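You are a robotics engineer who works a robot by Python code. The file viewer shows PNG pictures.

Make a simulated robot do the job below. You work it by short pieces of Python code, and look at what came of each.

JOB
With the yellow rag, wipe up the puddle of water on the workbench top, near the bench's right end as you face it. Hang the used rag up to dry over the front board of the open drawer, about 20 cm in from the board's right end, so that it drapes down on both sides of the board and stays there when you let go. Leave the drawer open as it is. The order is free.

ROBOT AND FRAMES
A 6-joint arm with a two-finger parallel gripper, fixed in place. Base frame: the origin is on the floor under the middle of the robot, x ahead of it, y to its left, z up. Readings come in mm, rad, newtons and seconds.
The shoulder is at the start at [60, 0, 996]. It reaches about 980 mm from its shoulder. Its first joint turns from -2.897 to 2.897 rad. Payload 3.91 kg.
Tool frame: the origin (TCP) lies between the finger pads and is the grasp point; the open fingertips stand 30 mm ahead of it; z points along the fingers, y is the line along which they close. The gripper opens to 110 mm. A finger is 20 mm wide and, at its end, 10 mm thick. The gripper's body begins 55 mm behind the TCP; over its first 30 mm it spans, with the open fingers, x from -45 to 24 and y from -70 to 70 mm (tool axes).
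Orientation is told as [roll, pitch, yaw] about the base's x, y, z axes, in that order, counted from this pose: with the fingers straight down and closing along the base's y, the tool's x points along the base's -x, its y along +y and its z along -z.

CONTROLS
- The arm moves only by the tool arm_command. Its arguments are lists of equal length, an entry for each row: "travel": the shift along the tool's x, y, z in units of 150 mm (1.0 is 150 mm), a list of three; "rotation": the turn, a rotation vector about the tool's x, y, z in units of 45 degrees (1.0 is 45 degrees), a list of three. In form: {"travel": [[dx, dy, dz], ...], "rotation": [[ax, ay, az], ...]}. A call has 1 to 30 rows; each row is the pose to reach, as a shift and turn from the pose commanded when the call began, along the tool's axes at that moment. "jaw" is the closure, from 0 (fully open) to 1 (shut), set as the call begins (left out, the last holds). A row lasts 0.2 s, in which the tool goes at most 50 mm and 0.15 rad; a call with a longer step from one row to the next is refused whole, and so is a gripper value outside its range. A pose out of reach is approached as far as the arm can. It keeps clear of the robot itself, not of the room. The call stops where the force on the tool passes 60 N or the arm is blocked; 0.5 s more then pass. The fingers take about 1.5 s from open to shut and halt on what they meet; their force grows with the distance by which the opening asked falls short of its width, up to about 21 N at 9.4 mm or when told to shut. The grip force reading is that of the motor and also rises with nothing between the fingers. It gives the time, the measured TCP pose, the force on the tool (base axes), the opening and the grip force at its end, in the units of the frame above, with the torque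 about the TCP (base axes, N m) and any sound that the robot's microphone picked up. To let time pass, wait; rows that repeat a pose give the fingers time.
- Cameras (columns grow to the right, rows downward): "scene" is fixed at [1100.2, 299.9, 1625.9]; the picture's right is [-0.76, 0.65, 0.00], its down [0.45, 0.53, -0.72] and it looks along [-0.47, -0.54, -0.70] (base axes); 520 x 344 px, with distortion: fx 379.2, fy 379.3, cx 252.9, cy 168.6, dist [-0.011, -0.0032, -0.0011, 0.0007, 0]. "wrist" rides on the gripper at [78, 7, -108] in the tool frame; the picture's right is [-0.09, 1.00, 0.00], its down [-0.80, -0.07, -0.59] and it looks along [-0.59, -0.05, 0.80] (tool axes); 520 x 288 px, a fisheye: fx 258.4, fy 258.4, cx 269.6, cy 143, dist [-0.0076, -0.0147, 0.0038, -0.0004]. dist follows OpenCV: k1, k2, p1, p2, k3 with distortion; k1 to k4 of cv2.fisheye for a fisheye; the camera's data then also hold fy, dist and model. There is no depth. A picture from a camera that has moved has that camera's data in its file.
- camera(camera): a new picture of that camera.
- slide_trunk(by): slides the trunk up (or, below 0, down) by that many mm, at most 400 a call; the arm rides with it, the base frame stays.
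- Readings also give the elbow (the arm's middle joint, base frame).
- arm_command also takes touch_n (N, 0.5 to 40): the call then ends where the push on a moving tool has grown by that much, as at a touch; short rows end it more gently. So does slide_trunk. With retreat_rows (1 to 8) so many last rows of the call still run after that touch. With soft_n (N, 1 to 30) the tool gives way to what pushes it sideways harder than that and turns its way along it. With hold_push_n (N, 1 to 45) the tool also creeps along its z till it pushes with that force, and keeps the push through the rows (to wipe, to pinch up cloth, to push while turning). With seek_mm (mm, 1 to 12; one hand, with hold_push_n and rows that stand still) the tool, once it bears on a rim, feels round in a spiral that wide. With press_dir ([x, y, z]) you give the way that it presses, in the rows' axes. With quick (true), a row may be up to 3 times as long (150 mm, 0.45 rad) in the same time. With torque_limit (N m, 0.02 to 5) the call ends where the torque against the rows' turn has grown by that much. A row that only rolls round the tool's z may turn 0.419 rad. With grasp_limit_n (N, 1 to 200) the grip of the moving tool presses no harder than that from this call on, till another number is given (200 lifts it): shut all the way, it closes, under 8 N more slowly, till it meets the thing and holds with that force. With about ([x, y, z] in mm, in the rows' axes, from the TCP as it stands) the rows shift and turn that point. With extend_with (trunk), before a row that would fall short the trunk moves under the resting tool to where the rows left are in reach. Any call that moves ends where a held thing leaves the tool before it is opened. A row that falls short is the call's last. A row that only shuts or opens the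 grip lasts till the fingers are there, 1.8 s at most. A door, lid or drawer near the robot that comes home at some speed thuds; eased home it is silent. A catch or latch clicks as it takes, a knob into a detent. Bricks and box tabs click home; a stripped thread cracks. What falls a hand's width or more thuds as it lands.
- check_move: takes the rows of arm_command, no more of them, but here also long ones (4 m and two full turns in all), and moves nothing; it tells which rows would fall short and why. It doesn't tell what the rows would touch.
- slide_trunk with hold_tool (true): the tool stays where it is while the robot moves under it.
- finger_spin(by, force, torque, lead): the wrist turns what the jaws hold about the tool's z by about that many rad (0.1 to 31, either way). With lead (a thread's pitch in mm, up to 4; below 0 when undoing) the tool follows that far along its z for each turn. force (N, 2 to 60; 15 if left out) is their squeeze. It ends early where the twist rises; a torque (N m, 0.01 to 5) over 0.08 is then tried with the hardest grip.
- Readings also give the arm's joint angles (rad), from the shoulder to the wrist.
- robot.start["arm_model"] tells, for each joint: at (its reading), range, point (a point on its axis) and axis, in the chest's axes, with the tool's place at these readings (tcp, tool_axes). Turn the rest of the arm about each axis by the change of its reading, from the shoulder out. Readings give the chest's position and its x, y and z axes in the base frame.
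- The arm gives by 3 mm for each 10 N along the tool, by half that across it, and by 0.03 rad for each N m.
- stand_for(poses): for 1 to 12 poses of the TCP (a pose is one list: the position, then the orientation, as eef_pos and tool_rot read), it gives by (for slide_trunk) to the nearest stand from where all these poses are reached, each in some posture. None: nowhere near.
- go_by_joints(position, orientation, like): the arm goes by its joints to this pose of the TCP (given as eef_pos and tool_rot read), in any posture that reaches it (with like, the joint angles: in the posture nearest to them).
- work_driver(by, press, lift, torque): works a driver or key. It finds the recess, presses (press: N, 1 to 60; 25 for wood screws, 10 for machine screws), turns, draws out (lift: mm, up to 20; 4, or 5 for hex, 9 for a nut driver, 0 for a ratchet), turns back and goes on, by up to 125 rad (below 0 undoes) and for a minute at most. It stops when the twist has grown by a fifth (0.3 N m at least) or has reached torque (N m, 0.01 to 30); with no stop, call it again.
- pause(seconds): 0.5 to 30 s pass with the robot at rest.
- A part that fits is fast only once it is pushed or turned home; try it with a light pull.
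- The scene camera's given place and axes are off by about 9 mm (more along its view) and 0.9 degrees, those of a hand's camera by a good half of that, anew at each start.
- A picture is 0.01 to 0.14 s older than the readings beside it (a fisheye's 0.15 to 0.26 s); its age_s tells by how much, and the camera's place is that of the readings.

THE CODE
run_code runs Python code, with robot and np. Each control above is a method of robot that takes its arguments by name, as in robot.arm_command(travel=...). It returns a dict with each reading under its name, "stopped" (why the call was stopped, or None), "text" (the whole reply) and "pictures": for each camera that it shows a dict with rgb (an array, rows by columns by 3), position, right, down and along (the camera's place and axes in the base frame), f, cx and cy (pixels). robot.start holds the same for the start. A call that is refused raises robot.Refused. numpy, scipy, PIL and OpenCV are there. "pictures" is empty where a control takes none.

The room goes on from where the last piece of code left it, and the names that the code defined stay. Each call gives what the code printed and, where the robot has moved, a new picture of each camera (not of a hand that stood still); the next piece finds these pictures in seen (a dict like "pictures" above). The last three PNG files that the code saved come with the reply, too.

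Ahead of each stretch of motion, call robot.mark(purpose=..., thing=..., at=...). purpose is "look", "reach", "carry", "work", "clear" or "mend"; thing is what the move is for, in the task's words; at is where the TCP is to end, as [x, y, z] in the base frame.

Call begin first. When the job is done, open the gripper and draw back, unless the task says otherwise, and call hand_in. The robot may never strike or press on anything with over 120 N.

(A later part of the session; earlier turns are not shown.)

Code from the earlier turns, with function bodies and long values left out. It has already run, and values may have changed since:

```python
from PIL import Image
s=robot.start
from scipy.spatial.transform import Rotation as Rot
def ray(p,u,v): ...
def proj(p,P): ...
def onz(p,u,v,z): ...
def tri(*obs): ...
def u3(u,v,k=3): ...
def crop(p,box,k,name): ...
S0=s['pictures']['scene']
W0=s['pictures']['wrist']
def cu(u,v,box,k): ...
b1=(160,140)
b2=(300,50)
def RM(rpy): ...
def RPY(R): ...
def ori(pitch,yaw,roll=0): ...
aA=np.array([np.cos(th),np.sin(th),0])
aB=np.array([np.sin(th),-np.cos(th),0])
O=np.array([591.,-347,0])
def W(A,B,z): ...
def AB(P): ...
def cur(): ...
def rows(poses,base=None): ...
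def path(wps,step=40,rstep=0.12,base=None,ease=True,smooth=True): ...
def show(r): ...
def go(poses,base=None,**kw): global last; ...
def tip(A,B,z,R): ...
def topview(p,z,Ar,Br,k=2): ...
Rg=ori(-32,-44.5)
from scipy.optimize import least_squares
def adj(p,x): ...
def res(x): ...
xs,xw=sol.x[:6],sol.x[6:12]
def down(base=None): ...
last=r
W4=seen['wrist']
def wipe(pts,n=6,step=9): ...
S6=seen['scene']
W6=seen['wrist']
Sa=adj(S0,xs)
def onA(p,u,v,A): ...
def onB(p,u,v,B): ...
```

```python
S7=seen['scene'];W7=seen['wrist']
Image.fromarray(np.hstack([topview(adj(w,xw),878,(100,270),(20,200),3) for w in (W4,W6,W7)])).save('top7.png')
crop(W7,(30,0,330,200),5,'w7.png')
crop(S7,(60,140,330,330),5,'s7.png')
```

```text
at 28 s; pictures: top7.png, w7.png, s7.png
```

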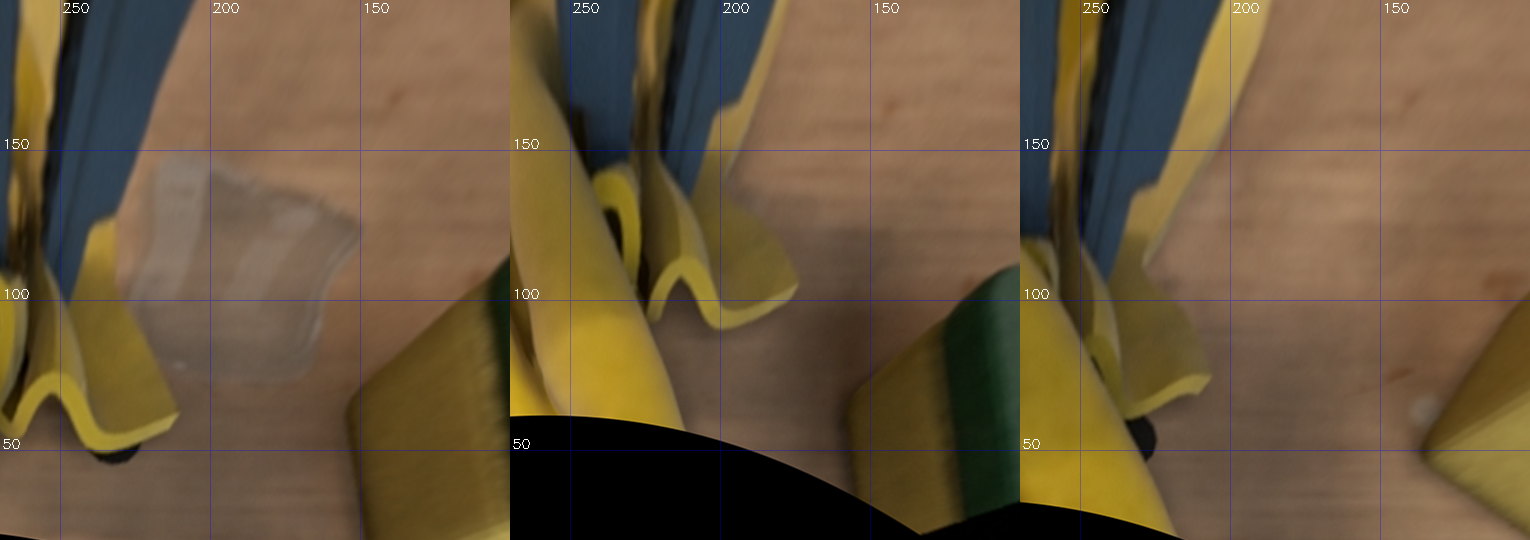

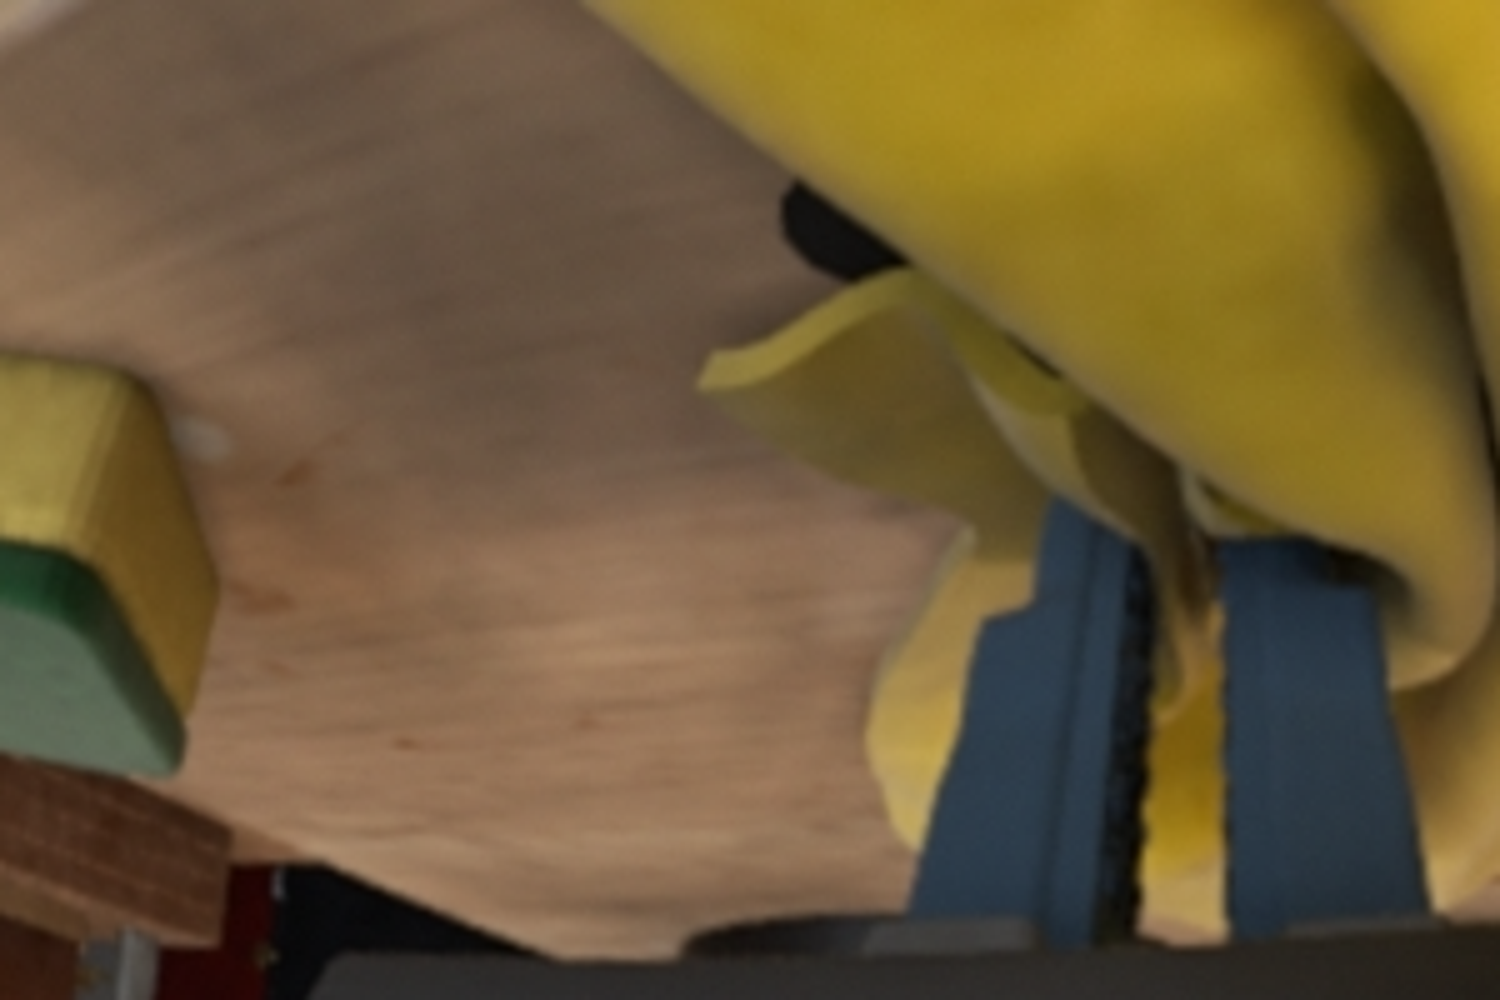

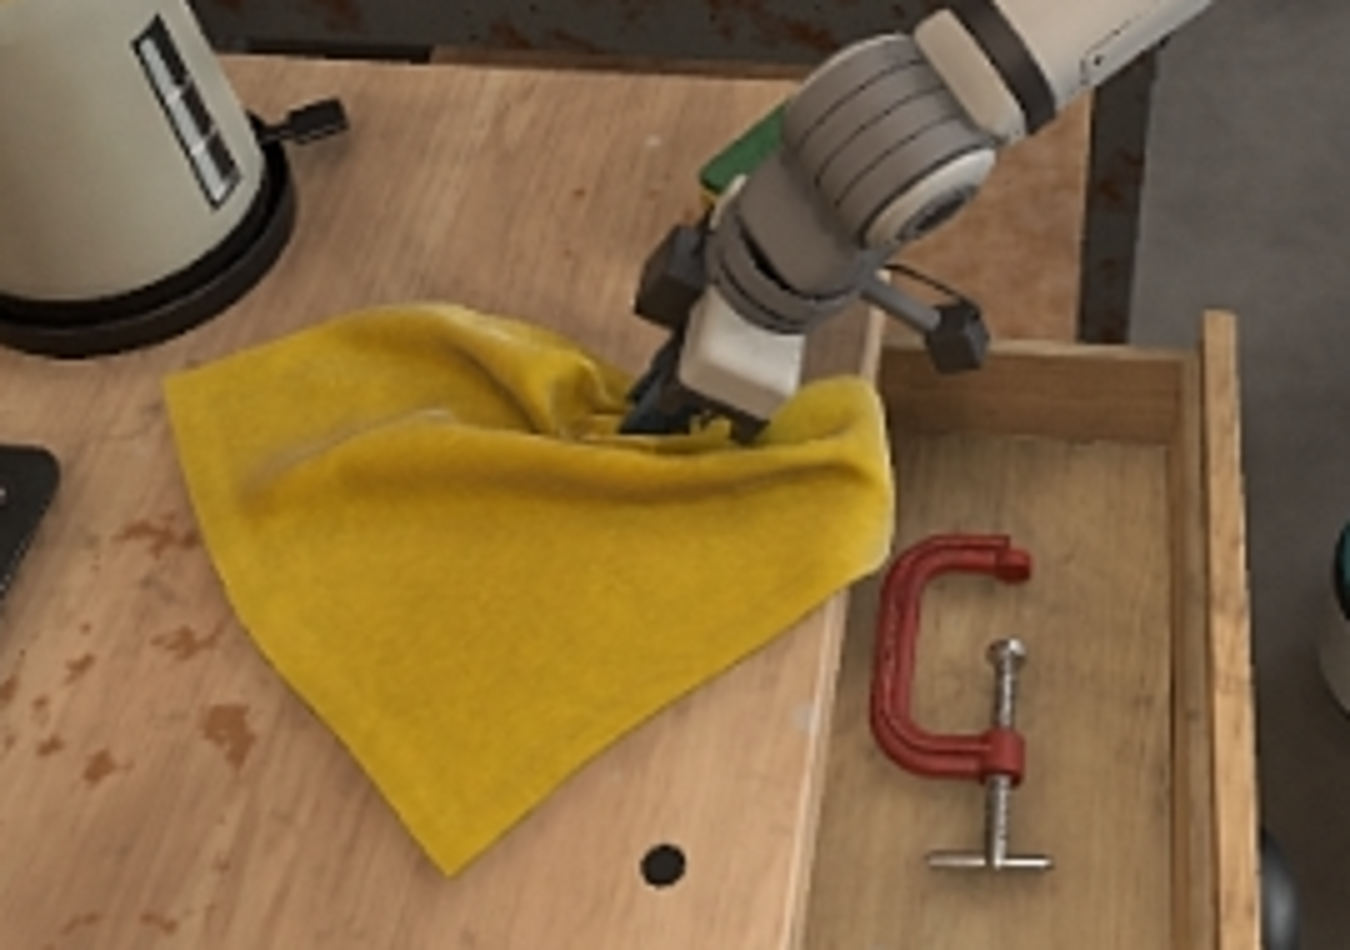

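```python
Image.fromarray(np.hstack([topview(adj(W7,xw),z,(-30,220),(-40,200),3) for z in (878,911)])).save('top7.png')
```

```text
at 28 s; pictures: top7.png
```

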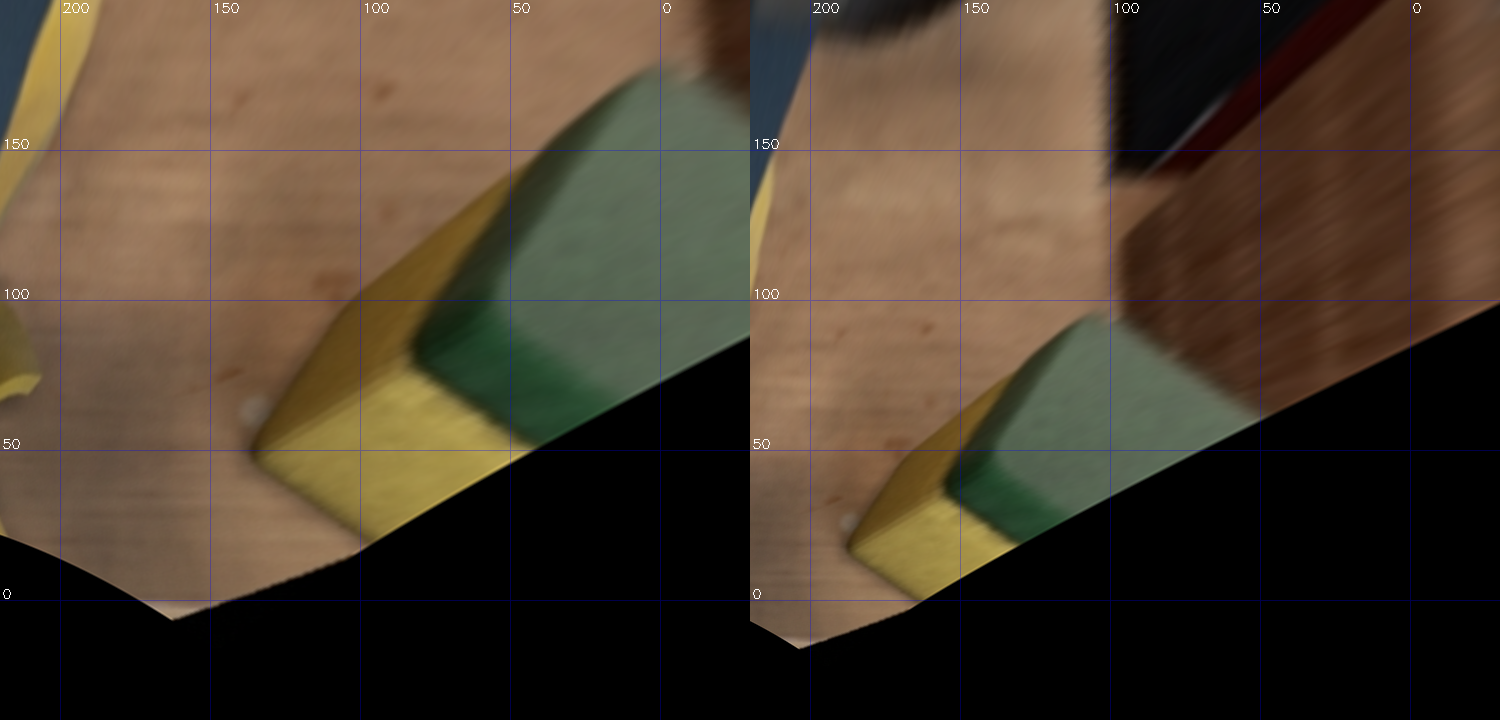

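```python
w=[tip(285,108,980,Rg),tip(313,75,1100,Rg),tip(315,-10,1180,Rg),tip(313,-100,1190,Rg)]
robot.mark(purpose="carry",thing="yellow rag",at=w[-1][0].round().tolist())
ps=path(w,step=26)
c=robot.check_move(**rows(ps))['text'];print(len(ps),c)
if c.startswith('every'): r=go(ps)
```

```text
19 would fall short: row 9, 10, 11, 12, 13 (row 9: the arm is stretched; short by 23.0 mm and 0.0 rad; another posture of the arm reaches the last pose; with extend_with the robot looks for a place from which the rows are in reach)
at 28 s; pictures: scene, wrist
```

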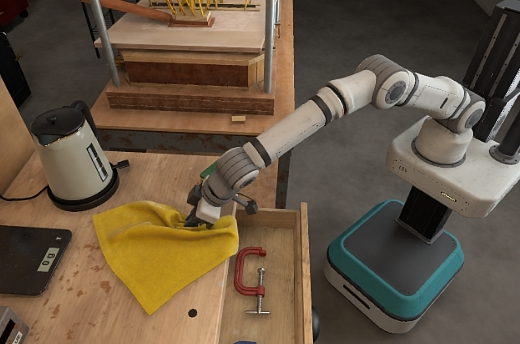

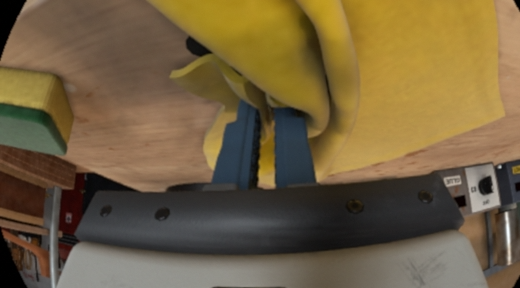

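```python
w=[tip(285,100,980,Rg),tip(308,45,1095,Rg),tip(313,-35,1165,Rg),tip(313,-105,1185,Rg)]
robot.mark(purpose="carry",thing="yellow rag",at=w[-1][0].round().tolist())
ps=path(w,step=24)
c=robot.check_move(**rows(ps))['text'];print(len(ps),c)
if c.startswith('every'): r=go(ps)
```

```text
19 every row is in reach
{'stopped': None, 'clock': 32.3, 'eef_pos': [726.5, -39.5, 1208.6], 'tool_rot': [0.002, -0.545, -0.771], 'force': [-0.2, -0.1, -0.4], 'moment': [0.01, -0.01, -0.06], 'gripper_width': 8.0, 'grasp_force': 20.6, 'joint angles': [-0.059, 0.496, 0.0, 1.026, -0.412, 1.255, 0.887], 'chest position': [0.3, -0.0, 995.5]}
tip AB [ 314.4 -103.3 1182.9]
at 32 s; pictures: scene, wrist
```

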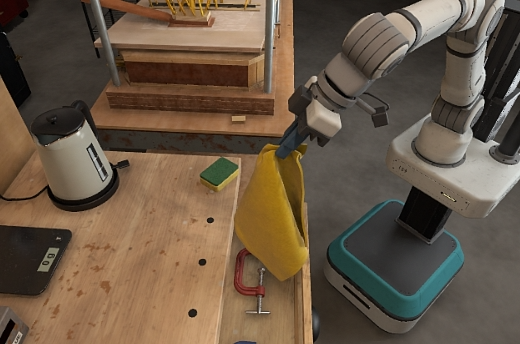

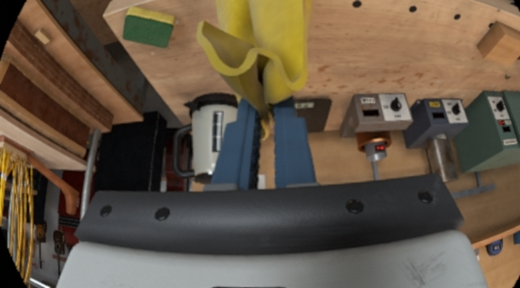

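```python
S8=seen['scene'];W8=seen['wrist']
box=(150,150,250,250)
a=np.array(Image.fromarray(S0['rgb']).crop(box).resize((700,700),Image.BICUBIC));b=np.array(Image.fromarray(S8['rgb']).crop(box).resize((700,700),Image.BICUBIC))
Image.fromarray(np.hstack([a,b])).save('cmp.png')
crop(S8,(200,80,400,330),5,'s8.png')
crop(W8,(130,0,400,160),5,'w8.png')
Sa=adj(S8,xs)
for z in (1183,1100,1000,900,830): print(z,((proj(Sa,W(314,-103,z))-[200,80])*5).round())
```

```text
1183 [391. 361.]
1100 [380. 523.]
1000 [370. 686.]
900 [360. 823.]
830 [355. 907.]
at 32 s; pictures: cmp.png, s8.png, w8.png
```

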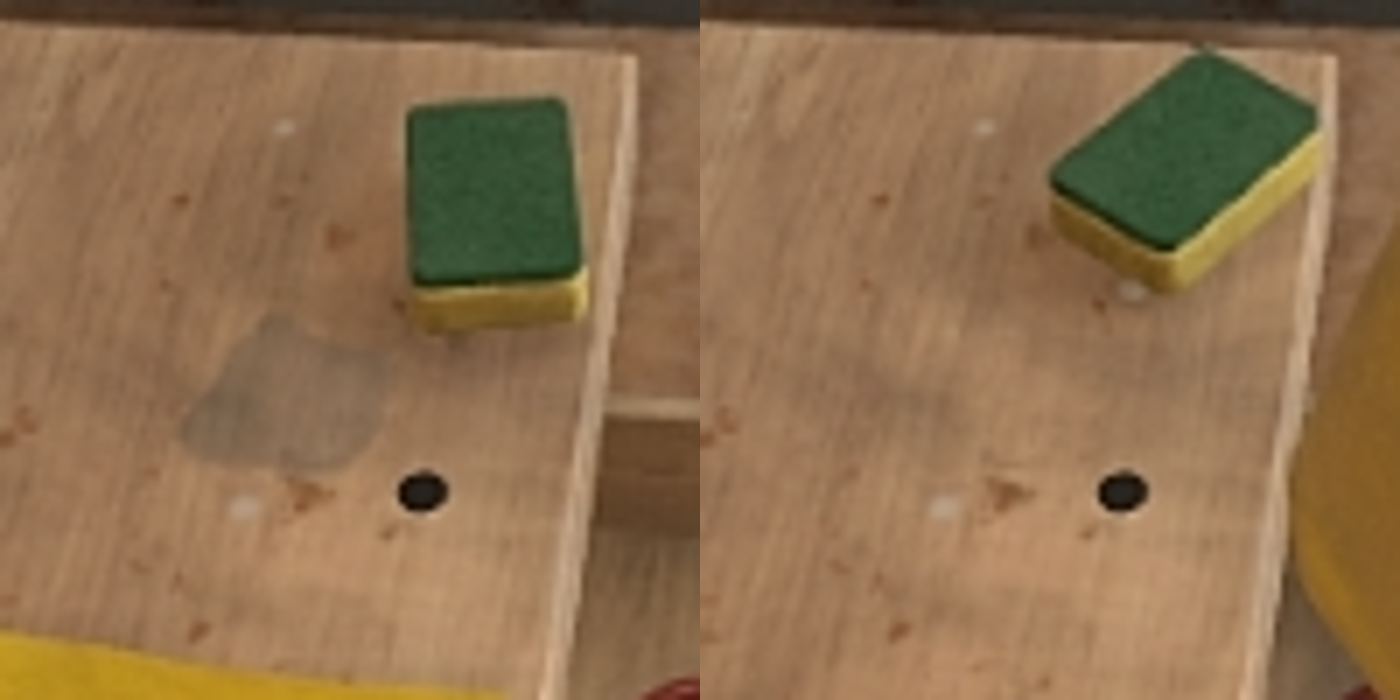

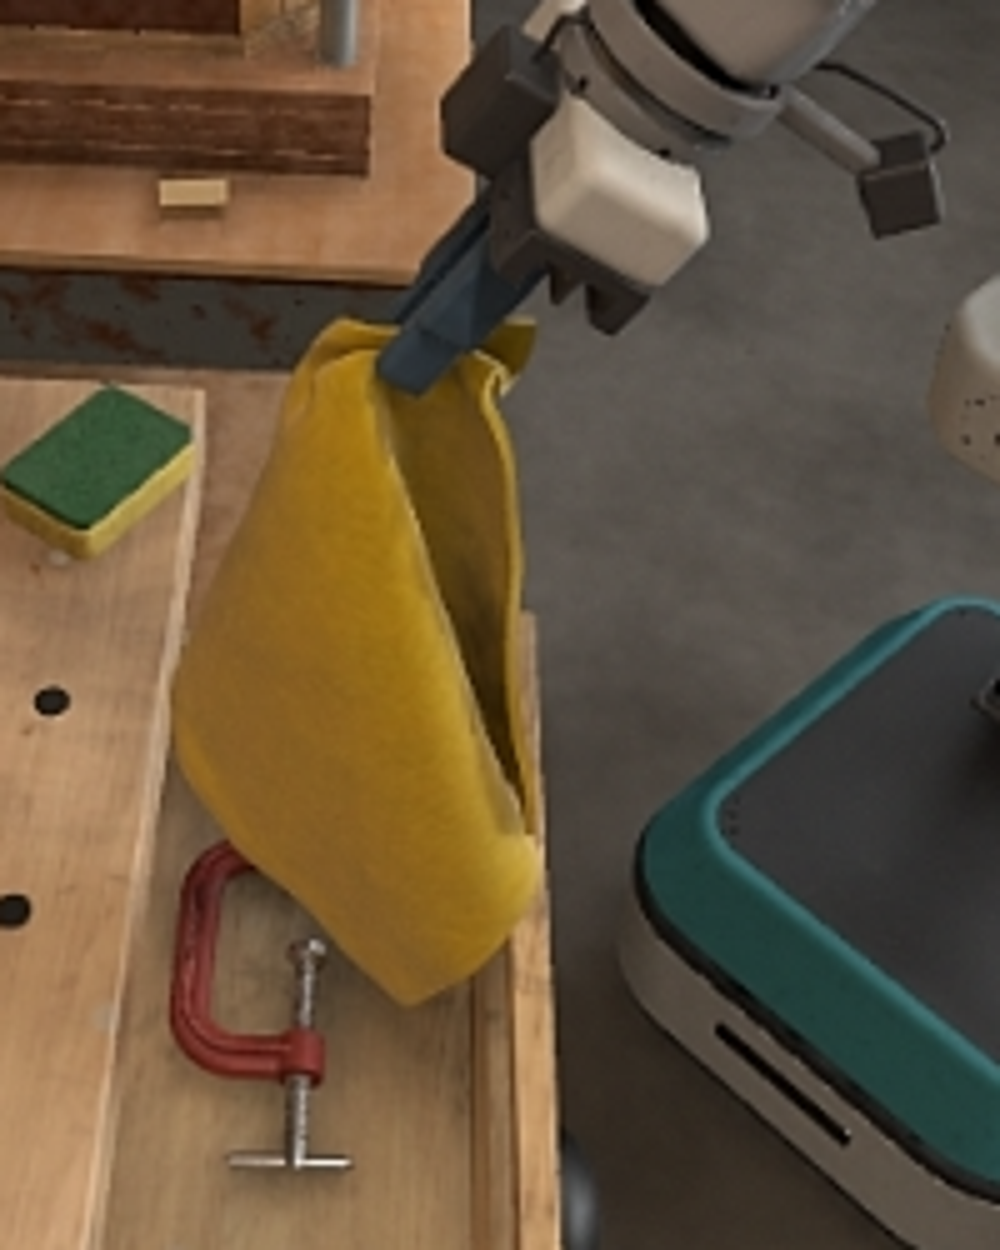

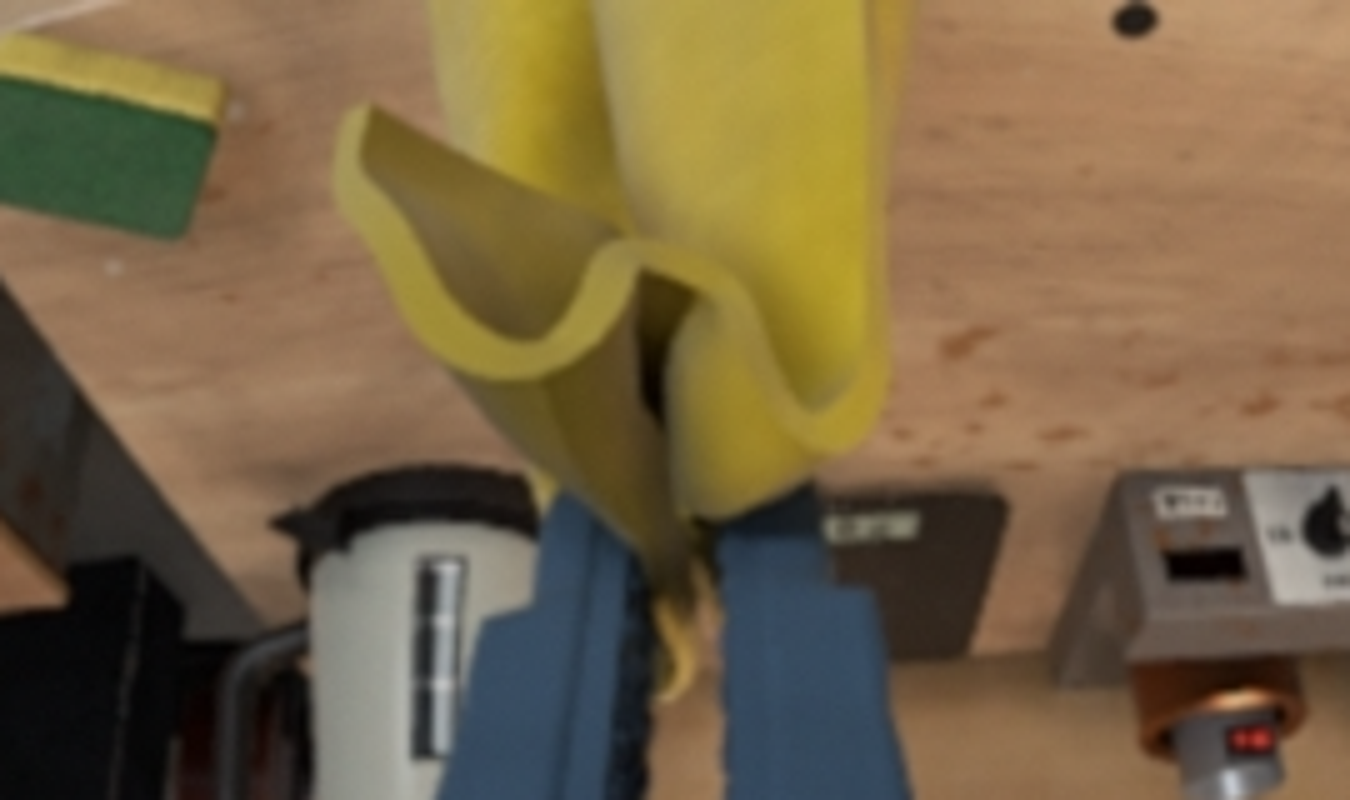

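```python
def Rh(t): return ori(-t,-44.5)@Rot.from_euler('z',90,degrees=True).as_matrix()
robot.mark(purpose="carry",thing="yellow rag",at=tip(313,-280,790,Rh(30))[0].round().tolist())
ps=path([tip(313,-122,1105,Rh(20))],step=20,rstep=0.125)
c=robot.check_move(**rows(ps))['text'];print(len(ps),c)
if c.startswith('every'): r=go(ps)
```

```text
15 every row is in reach
{'stopped': None, 'clock': 35.9, 'eef_pos': [717.8, -29.7, 1135.0], 'tool_rot': [0.35, 0.0, -2.351], 'force': [-0.2, 0.1, 0.1], 'moment': [-0.03, 0.03, 0.15], 'gripper_width': 8.1, 'grasp_force': 20.0, 'joint angles': [-0.03, 0.531, 0.0, 1.126, -0.267, 1.246, 2.436], 'chest position': [0.3, -0.1, 995.5]}
tip AB [ 315.2 -121.7 1106.8]
at 36 s; pictures: scene, wrist
```

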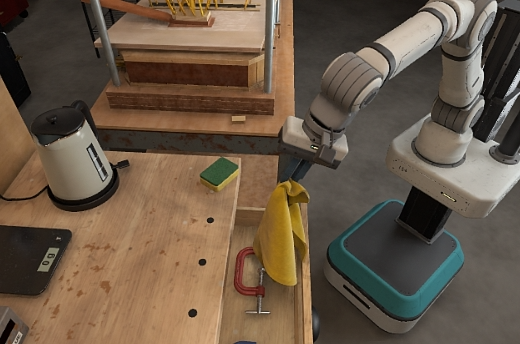

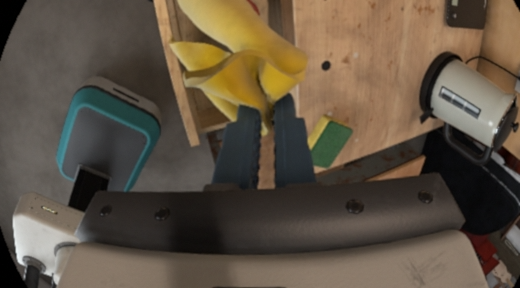

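```python
S9=seen['scene'];W9=seen['wrist']
crop(S9,(210,150,350,330),7,'s9.png')
crop(W9,(130,0,400,190),5,'w9.png')
Image.fromarray(np.hstack([topview(adj(w,x),825,(50,500),(-300,50),2) for w,x in ((W9,xw),(S9,xs))])).save('t9.png')
```

```text
at 36 s; pictures: s9.png, w9.png, t9.png
```

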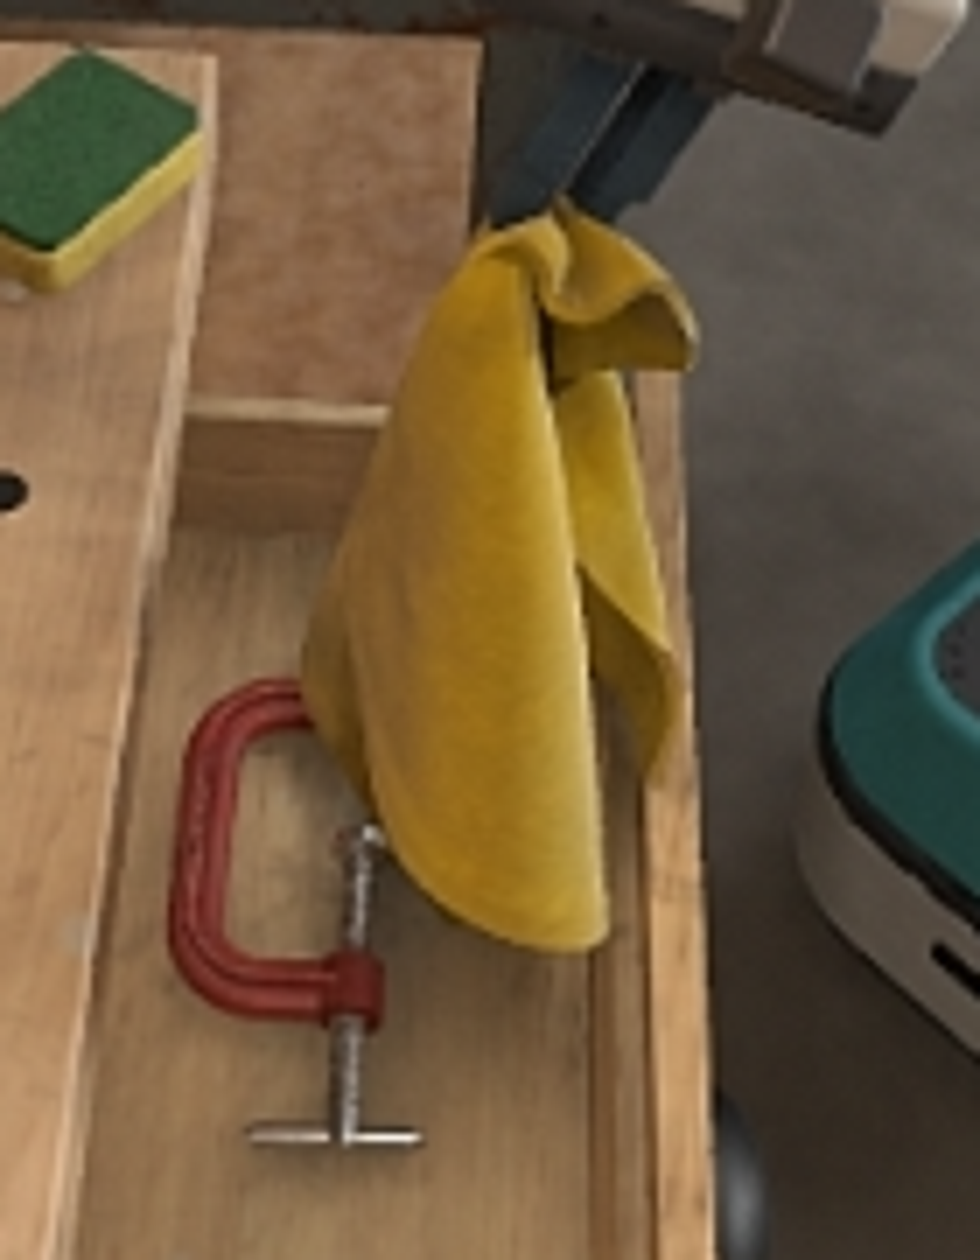

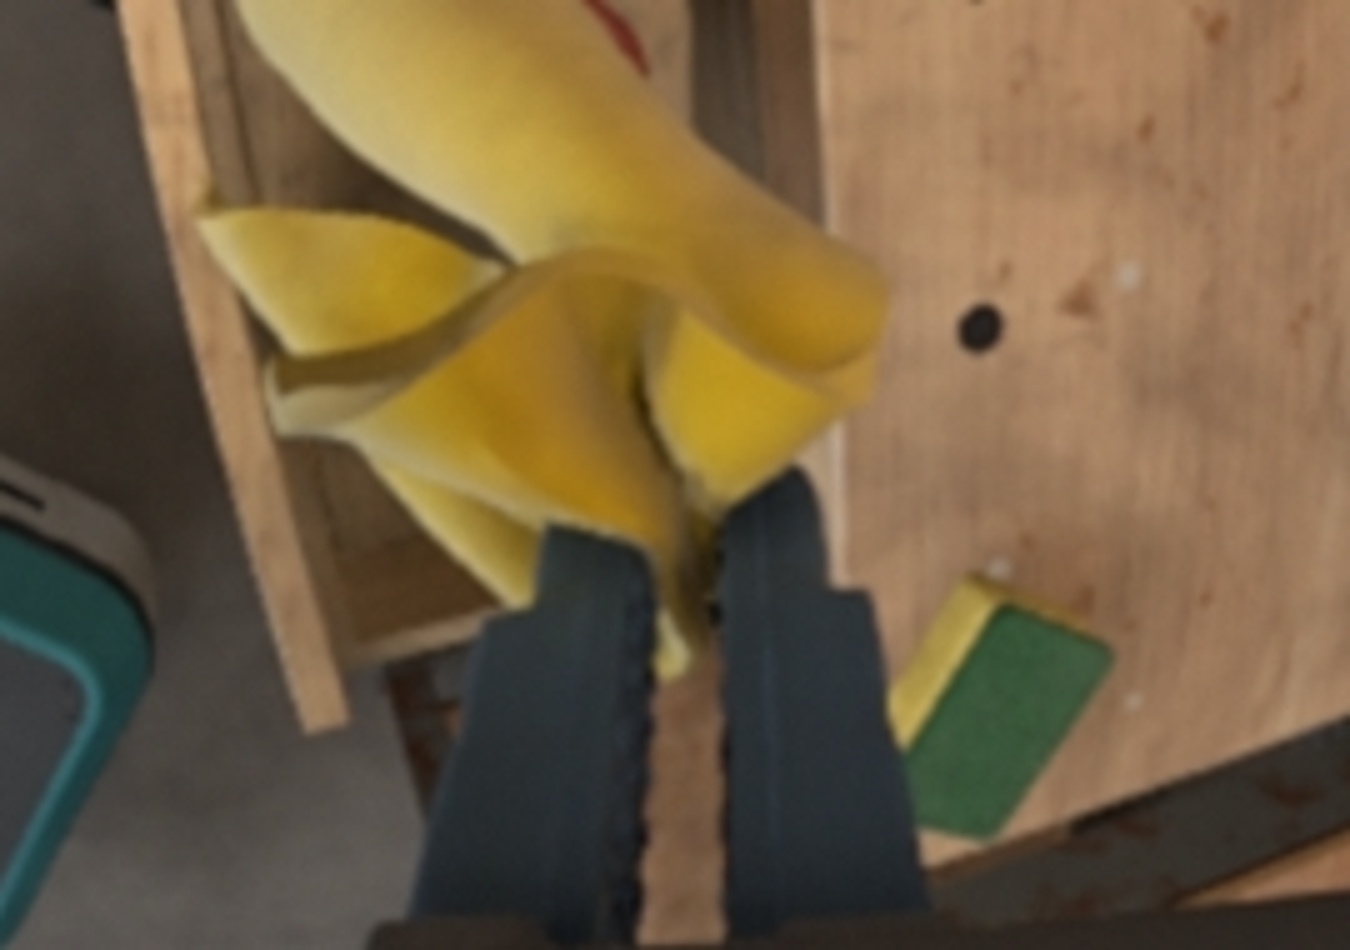

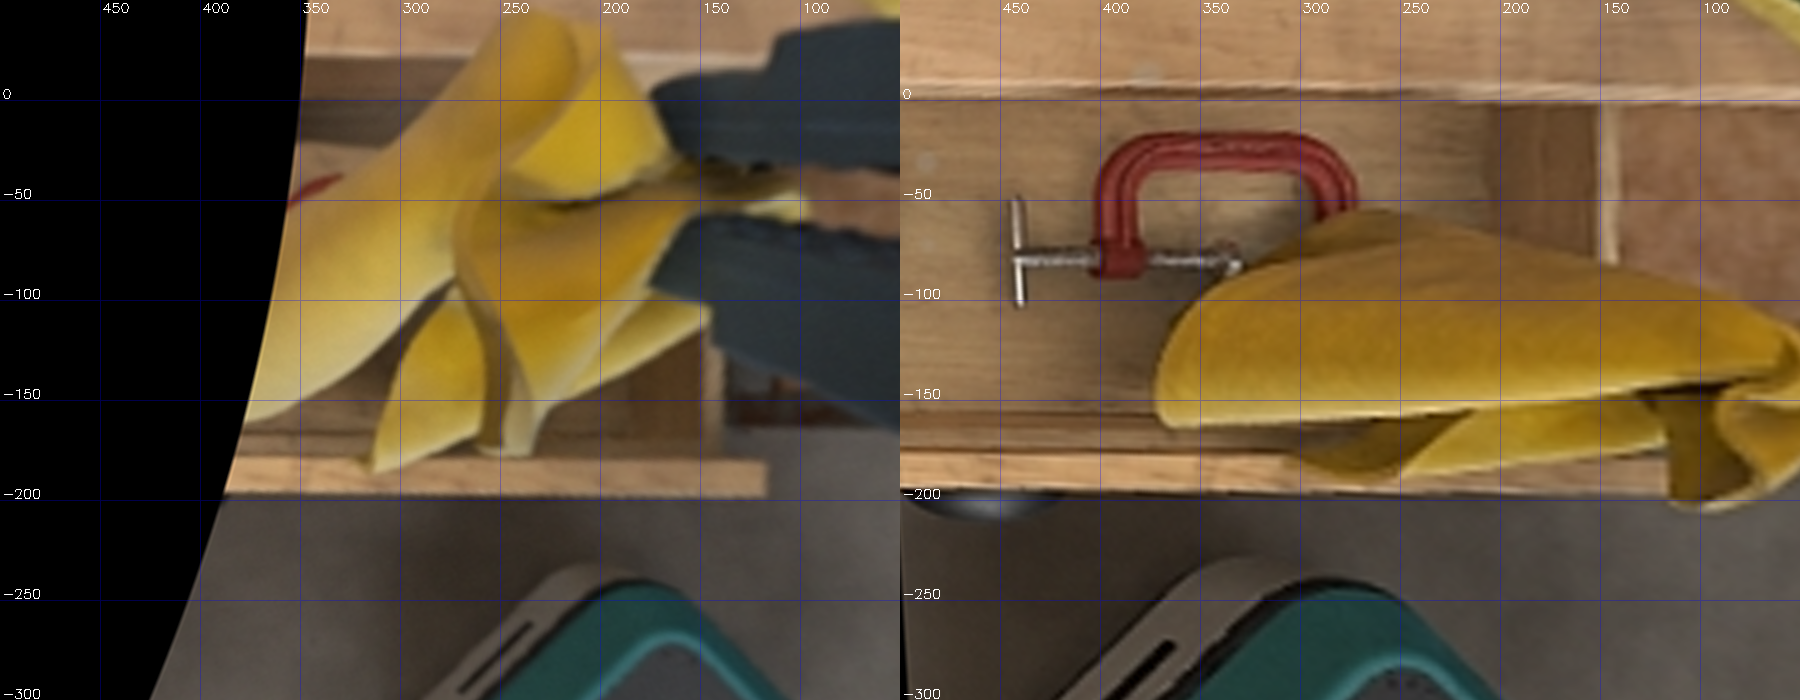

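```python
w=[tip(316,-98,1096,Rh(20)),tip(316,-98,1060,Rh(20)),tip(316,-130,1008,Rh(22)),tip(316,-180,972,Rh(25)),tip(316,-235,945,Rh(28)),tip(316,-280,900,Rh(30))]
ps=path(w,step=16,rstep=0.1)
c=robot.check_move(**rows(ps))['text'];print(len(ps),c)
print(robot.check_move(**rows([w[-1],tip(316,-295,840,Rh(30)),tip(316,-280,780,Rh(30))]))['text'])
if c.startswith('every'): r=go(ps)
```

```text
22 would fall short: row 18, 19, 20, 21, 22 (row 18: joint 6 at its end (1 is at the shoulder); short by 9.0 mm and 0.017 rad; another posture of the arm reaches the last pose; with extend_with the robot looks for a place from which the rows are in reach)
would fall short: row 1, 2, 3 (row 1: joint 6 at its end (1 is at the shoulder); short by 57.0 mm and 0.052 rad; another posture of the arm reaches the last pose; with extend_with the robot looks for a place from which the rows are in reach)
at 40 s; pictures: scene, wrist
```

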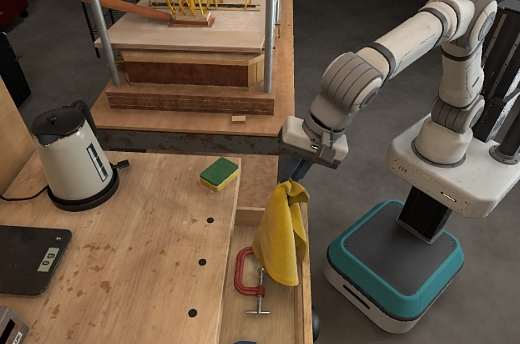

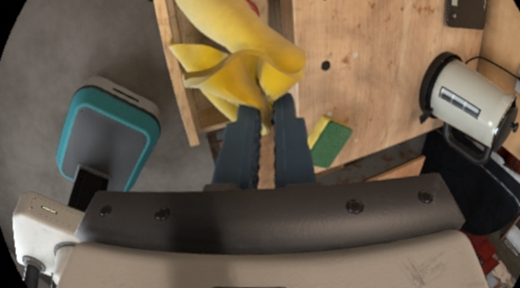

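```python
am=s['arm_model']
def fk(q):
    p=np.array(am['tcp'],float);R=np.array(am['tool_axes']).T
    for i in range(6,-1,-1):
        ax=np.array(am['axis'][i]); 
        if not ax.any(): continue
        M=Rot.from_rotvec(ax*(q[i]-am['at'][i])).as_matrix();o=np.array(am['point'][i]);p=o+M@(p-o);R=M@R
    return p+np.array(last['chest position']),R
def ik(pose,q0):
    def f(q):
        p,R=fk(q);return np.r_[(p-pose[0])/200,Rot.from_matrix(R@pose[1].T).as_rotvec(),q[2]]
    return least_squares(f,q0).x
for t in (0,8,15):
    q=np.array(last['joint angles'])
    for a in [(-98,1060),(-130,1008),(-180,972),(-235,945),(-280,900),(-295,840),(-280,780),(-265,740)]:
        q=ik(tip(316,*a,Rh(t)),q);print(t,a,q.round(2))
```

```text
0 (-98, 1060) [0.08 0.81 0.   0.72 0.   1.61 2.27]
0 (-130, 1008) [ 0.05  0.71 -0.    1.05  0.    1.39  2.3 ]
0 (-180, 972) [-0.01  0.62 -0.    1.3   0.    1.22  2.35]
0 (-235, 945) [-0.07  0.55  0.    1.5   0.    1.09  2.42]
0 (-280, 900) [-0.13  0.53  0.    1.66  0.    0.94  2.48]
0 (-295, 840) [-0.16  0.6   0.    1.74  0.    0.8   2.5 ]
0 (-280, 780) [-0.13  0.71 -0.    1.73  0.    0.7   2.48]
0 (-265, 740) [-0.11  0.8   0.    1.69  0.    0.65  2.46]
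8 (-98, 1060) [ 0.05  0.71  0.    0.92 -0.09  1.41  2.31]
8 (-130, 1008) [ 0.01  0.64 -0.    1.18 -0.1   1.22  2.37]
8 (-180, 972) [-0.05  0.56  0.    1.41 -0.12  1.08  2.44]
8 (-235, 945) [-0.12  0.5  -0.    1.59 -0.13  0.97  2.53]
8 (-280, 900) [-0.18  0.49  0.    1.74 -0.15  0.84  2.63]
8 (-295, 840) [-0.21  0.56 -0.    1.81 -0.18  0.7   2.69]
8 (-280, 780) [-0.18  0.68  0.    1.8  -0.21  0.59  2.7 ]
8 (-265, 740) [-0.16  0.77 -0.    1.77 -0.22  0.53  2.7 ]
15 (-98, 1060) [ 0.02  0.63 -0.    1.06 -0.19  1.26  2.37]
15 (-130, 1008) [-0.02  0.58 -0.    1.29 -0.21  1.09  2.45]
15 (-180, 972) [-0.08  0.52  0.    1.49 -0.24  0.97  2.55]
15 (-235, 945) [-0.16  0.47  0.    1.66 -0.27  0.87  2.67]
15 (-280, 900) [-0.23  0.47 -0.    1.8  -0.32  0.76  2.8 ]
15 (-295, 840) [-0.25  0.55  0.    1.87 -0.39  0.63  2.9 ]
15 (-280, 780) [-0.23  0.67 -0.    1.86 -0.45  0.52  2.96]
15 (-265, 740) [-0.2   0.76  0.    1.82 -0.5   0.46  2.99]
at 40 s; pictures: none, as the robot has not moved
```

```python
w=[tip(316,-98,1096,Rh(19)),tip(316,-98,1060,Rh(18)),tip(316,-130,1008,Rh(15)),tip(316,-180,972,Rh(13)),tip(316,-235,945,Rh(11)),tip(316,-280,900,Rh(10))]
ps=path(w,step=16,rstep=0.1)
c=robot.check_move(**rows(ps))['text'];print(len(ps),c)
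robot.mark(purpose="carry",thing="yellow rag",at=tip(316,-280,790,Rh(10))[0].round().tolist())
if c.startswith('every'): r=go(ps)
```

```text
22 every row is in reach
{'stopped': None, 'clock': 45.2, 'eef_pos': [609.3, 76.2, 927.7], 'tool_rot': [0.177, -0.001, -2.347], 'force': [0.3, -1.0, -0.7], 'moment': [-0.08, -0.09, 0.01], 'gripper_width': 8.1, 'grasp_force': 20.1, 'joint angles': [-0.192, 0.487, 0.0, 1.759, -0.202, 0.81, 2.674], 'chest position': [0.4, -0.0, 995.5]}
tip AB [ 314.6 -278.3  898.2]
at 45 s; pictures: scene, wrist
```

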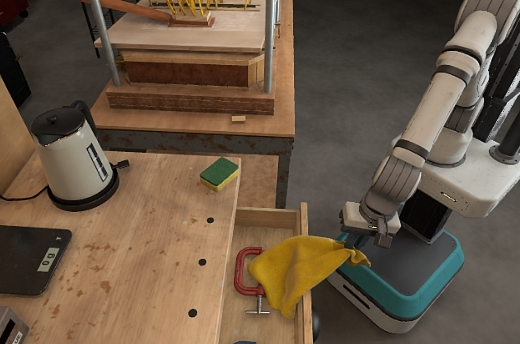

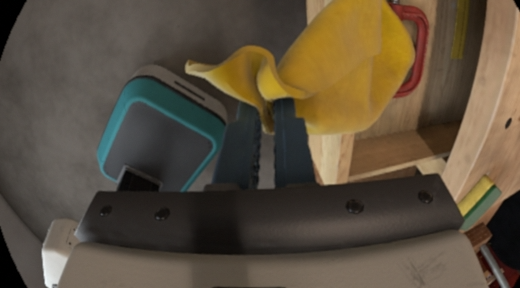

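```python
S10=seen['scene'];W10=seen['wrist']
crop(S10,(220,190,400,344),7,'s10.png')
crop(W10,(170,0,470,190),5,'w10.png')
Image.fromarray(np.hstack([topview(adj(w,x),835,(50,500),(-350,50),2) for w,x in ((W10,xw),(S10,xs))])).save('t10.png')
```

```text
at 45 s; pictures: s10.png, w10.png, t10.png
```

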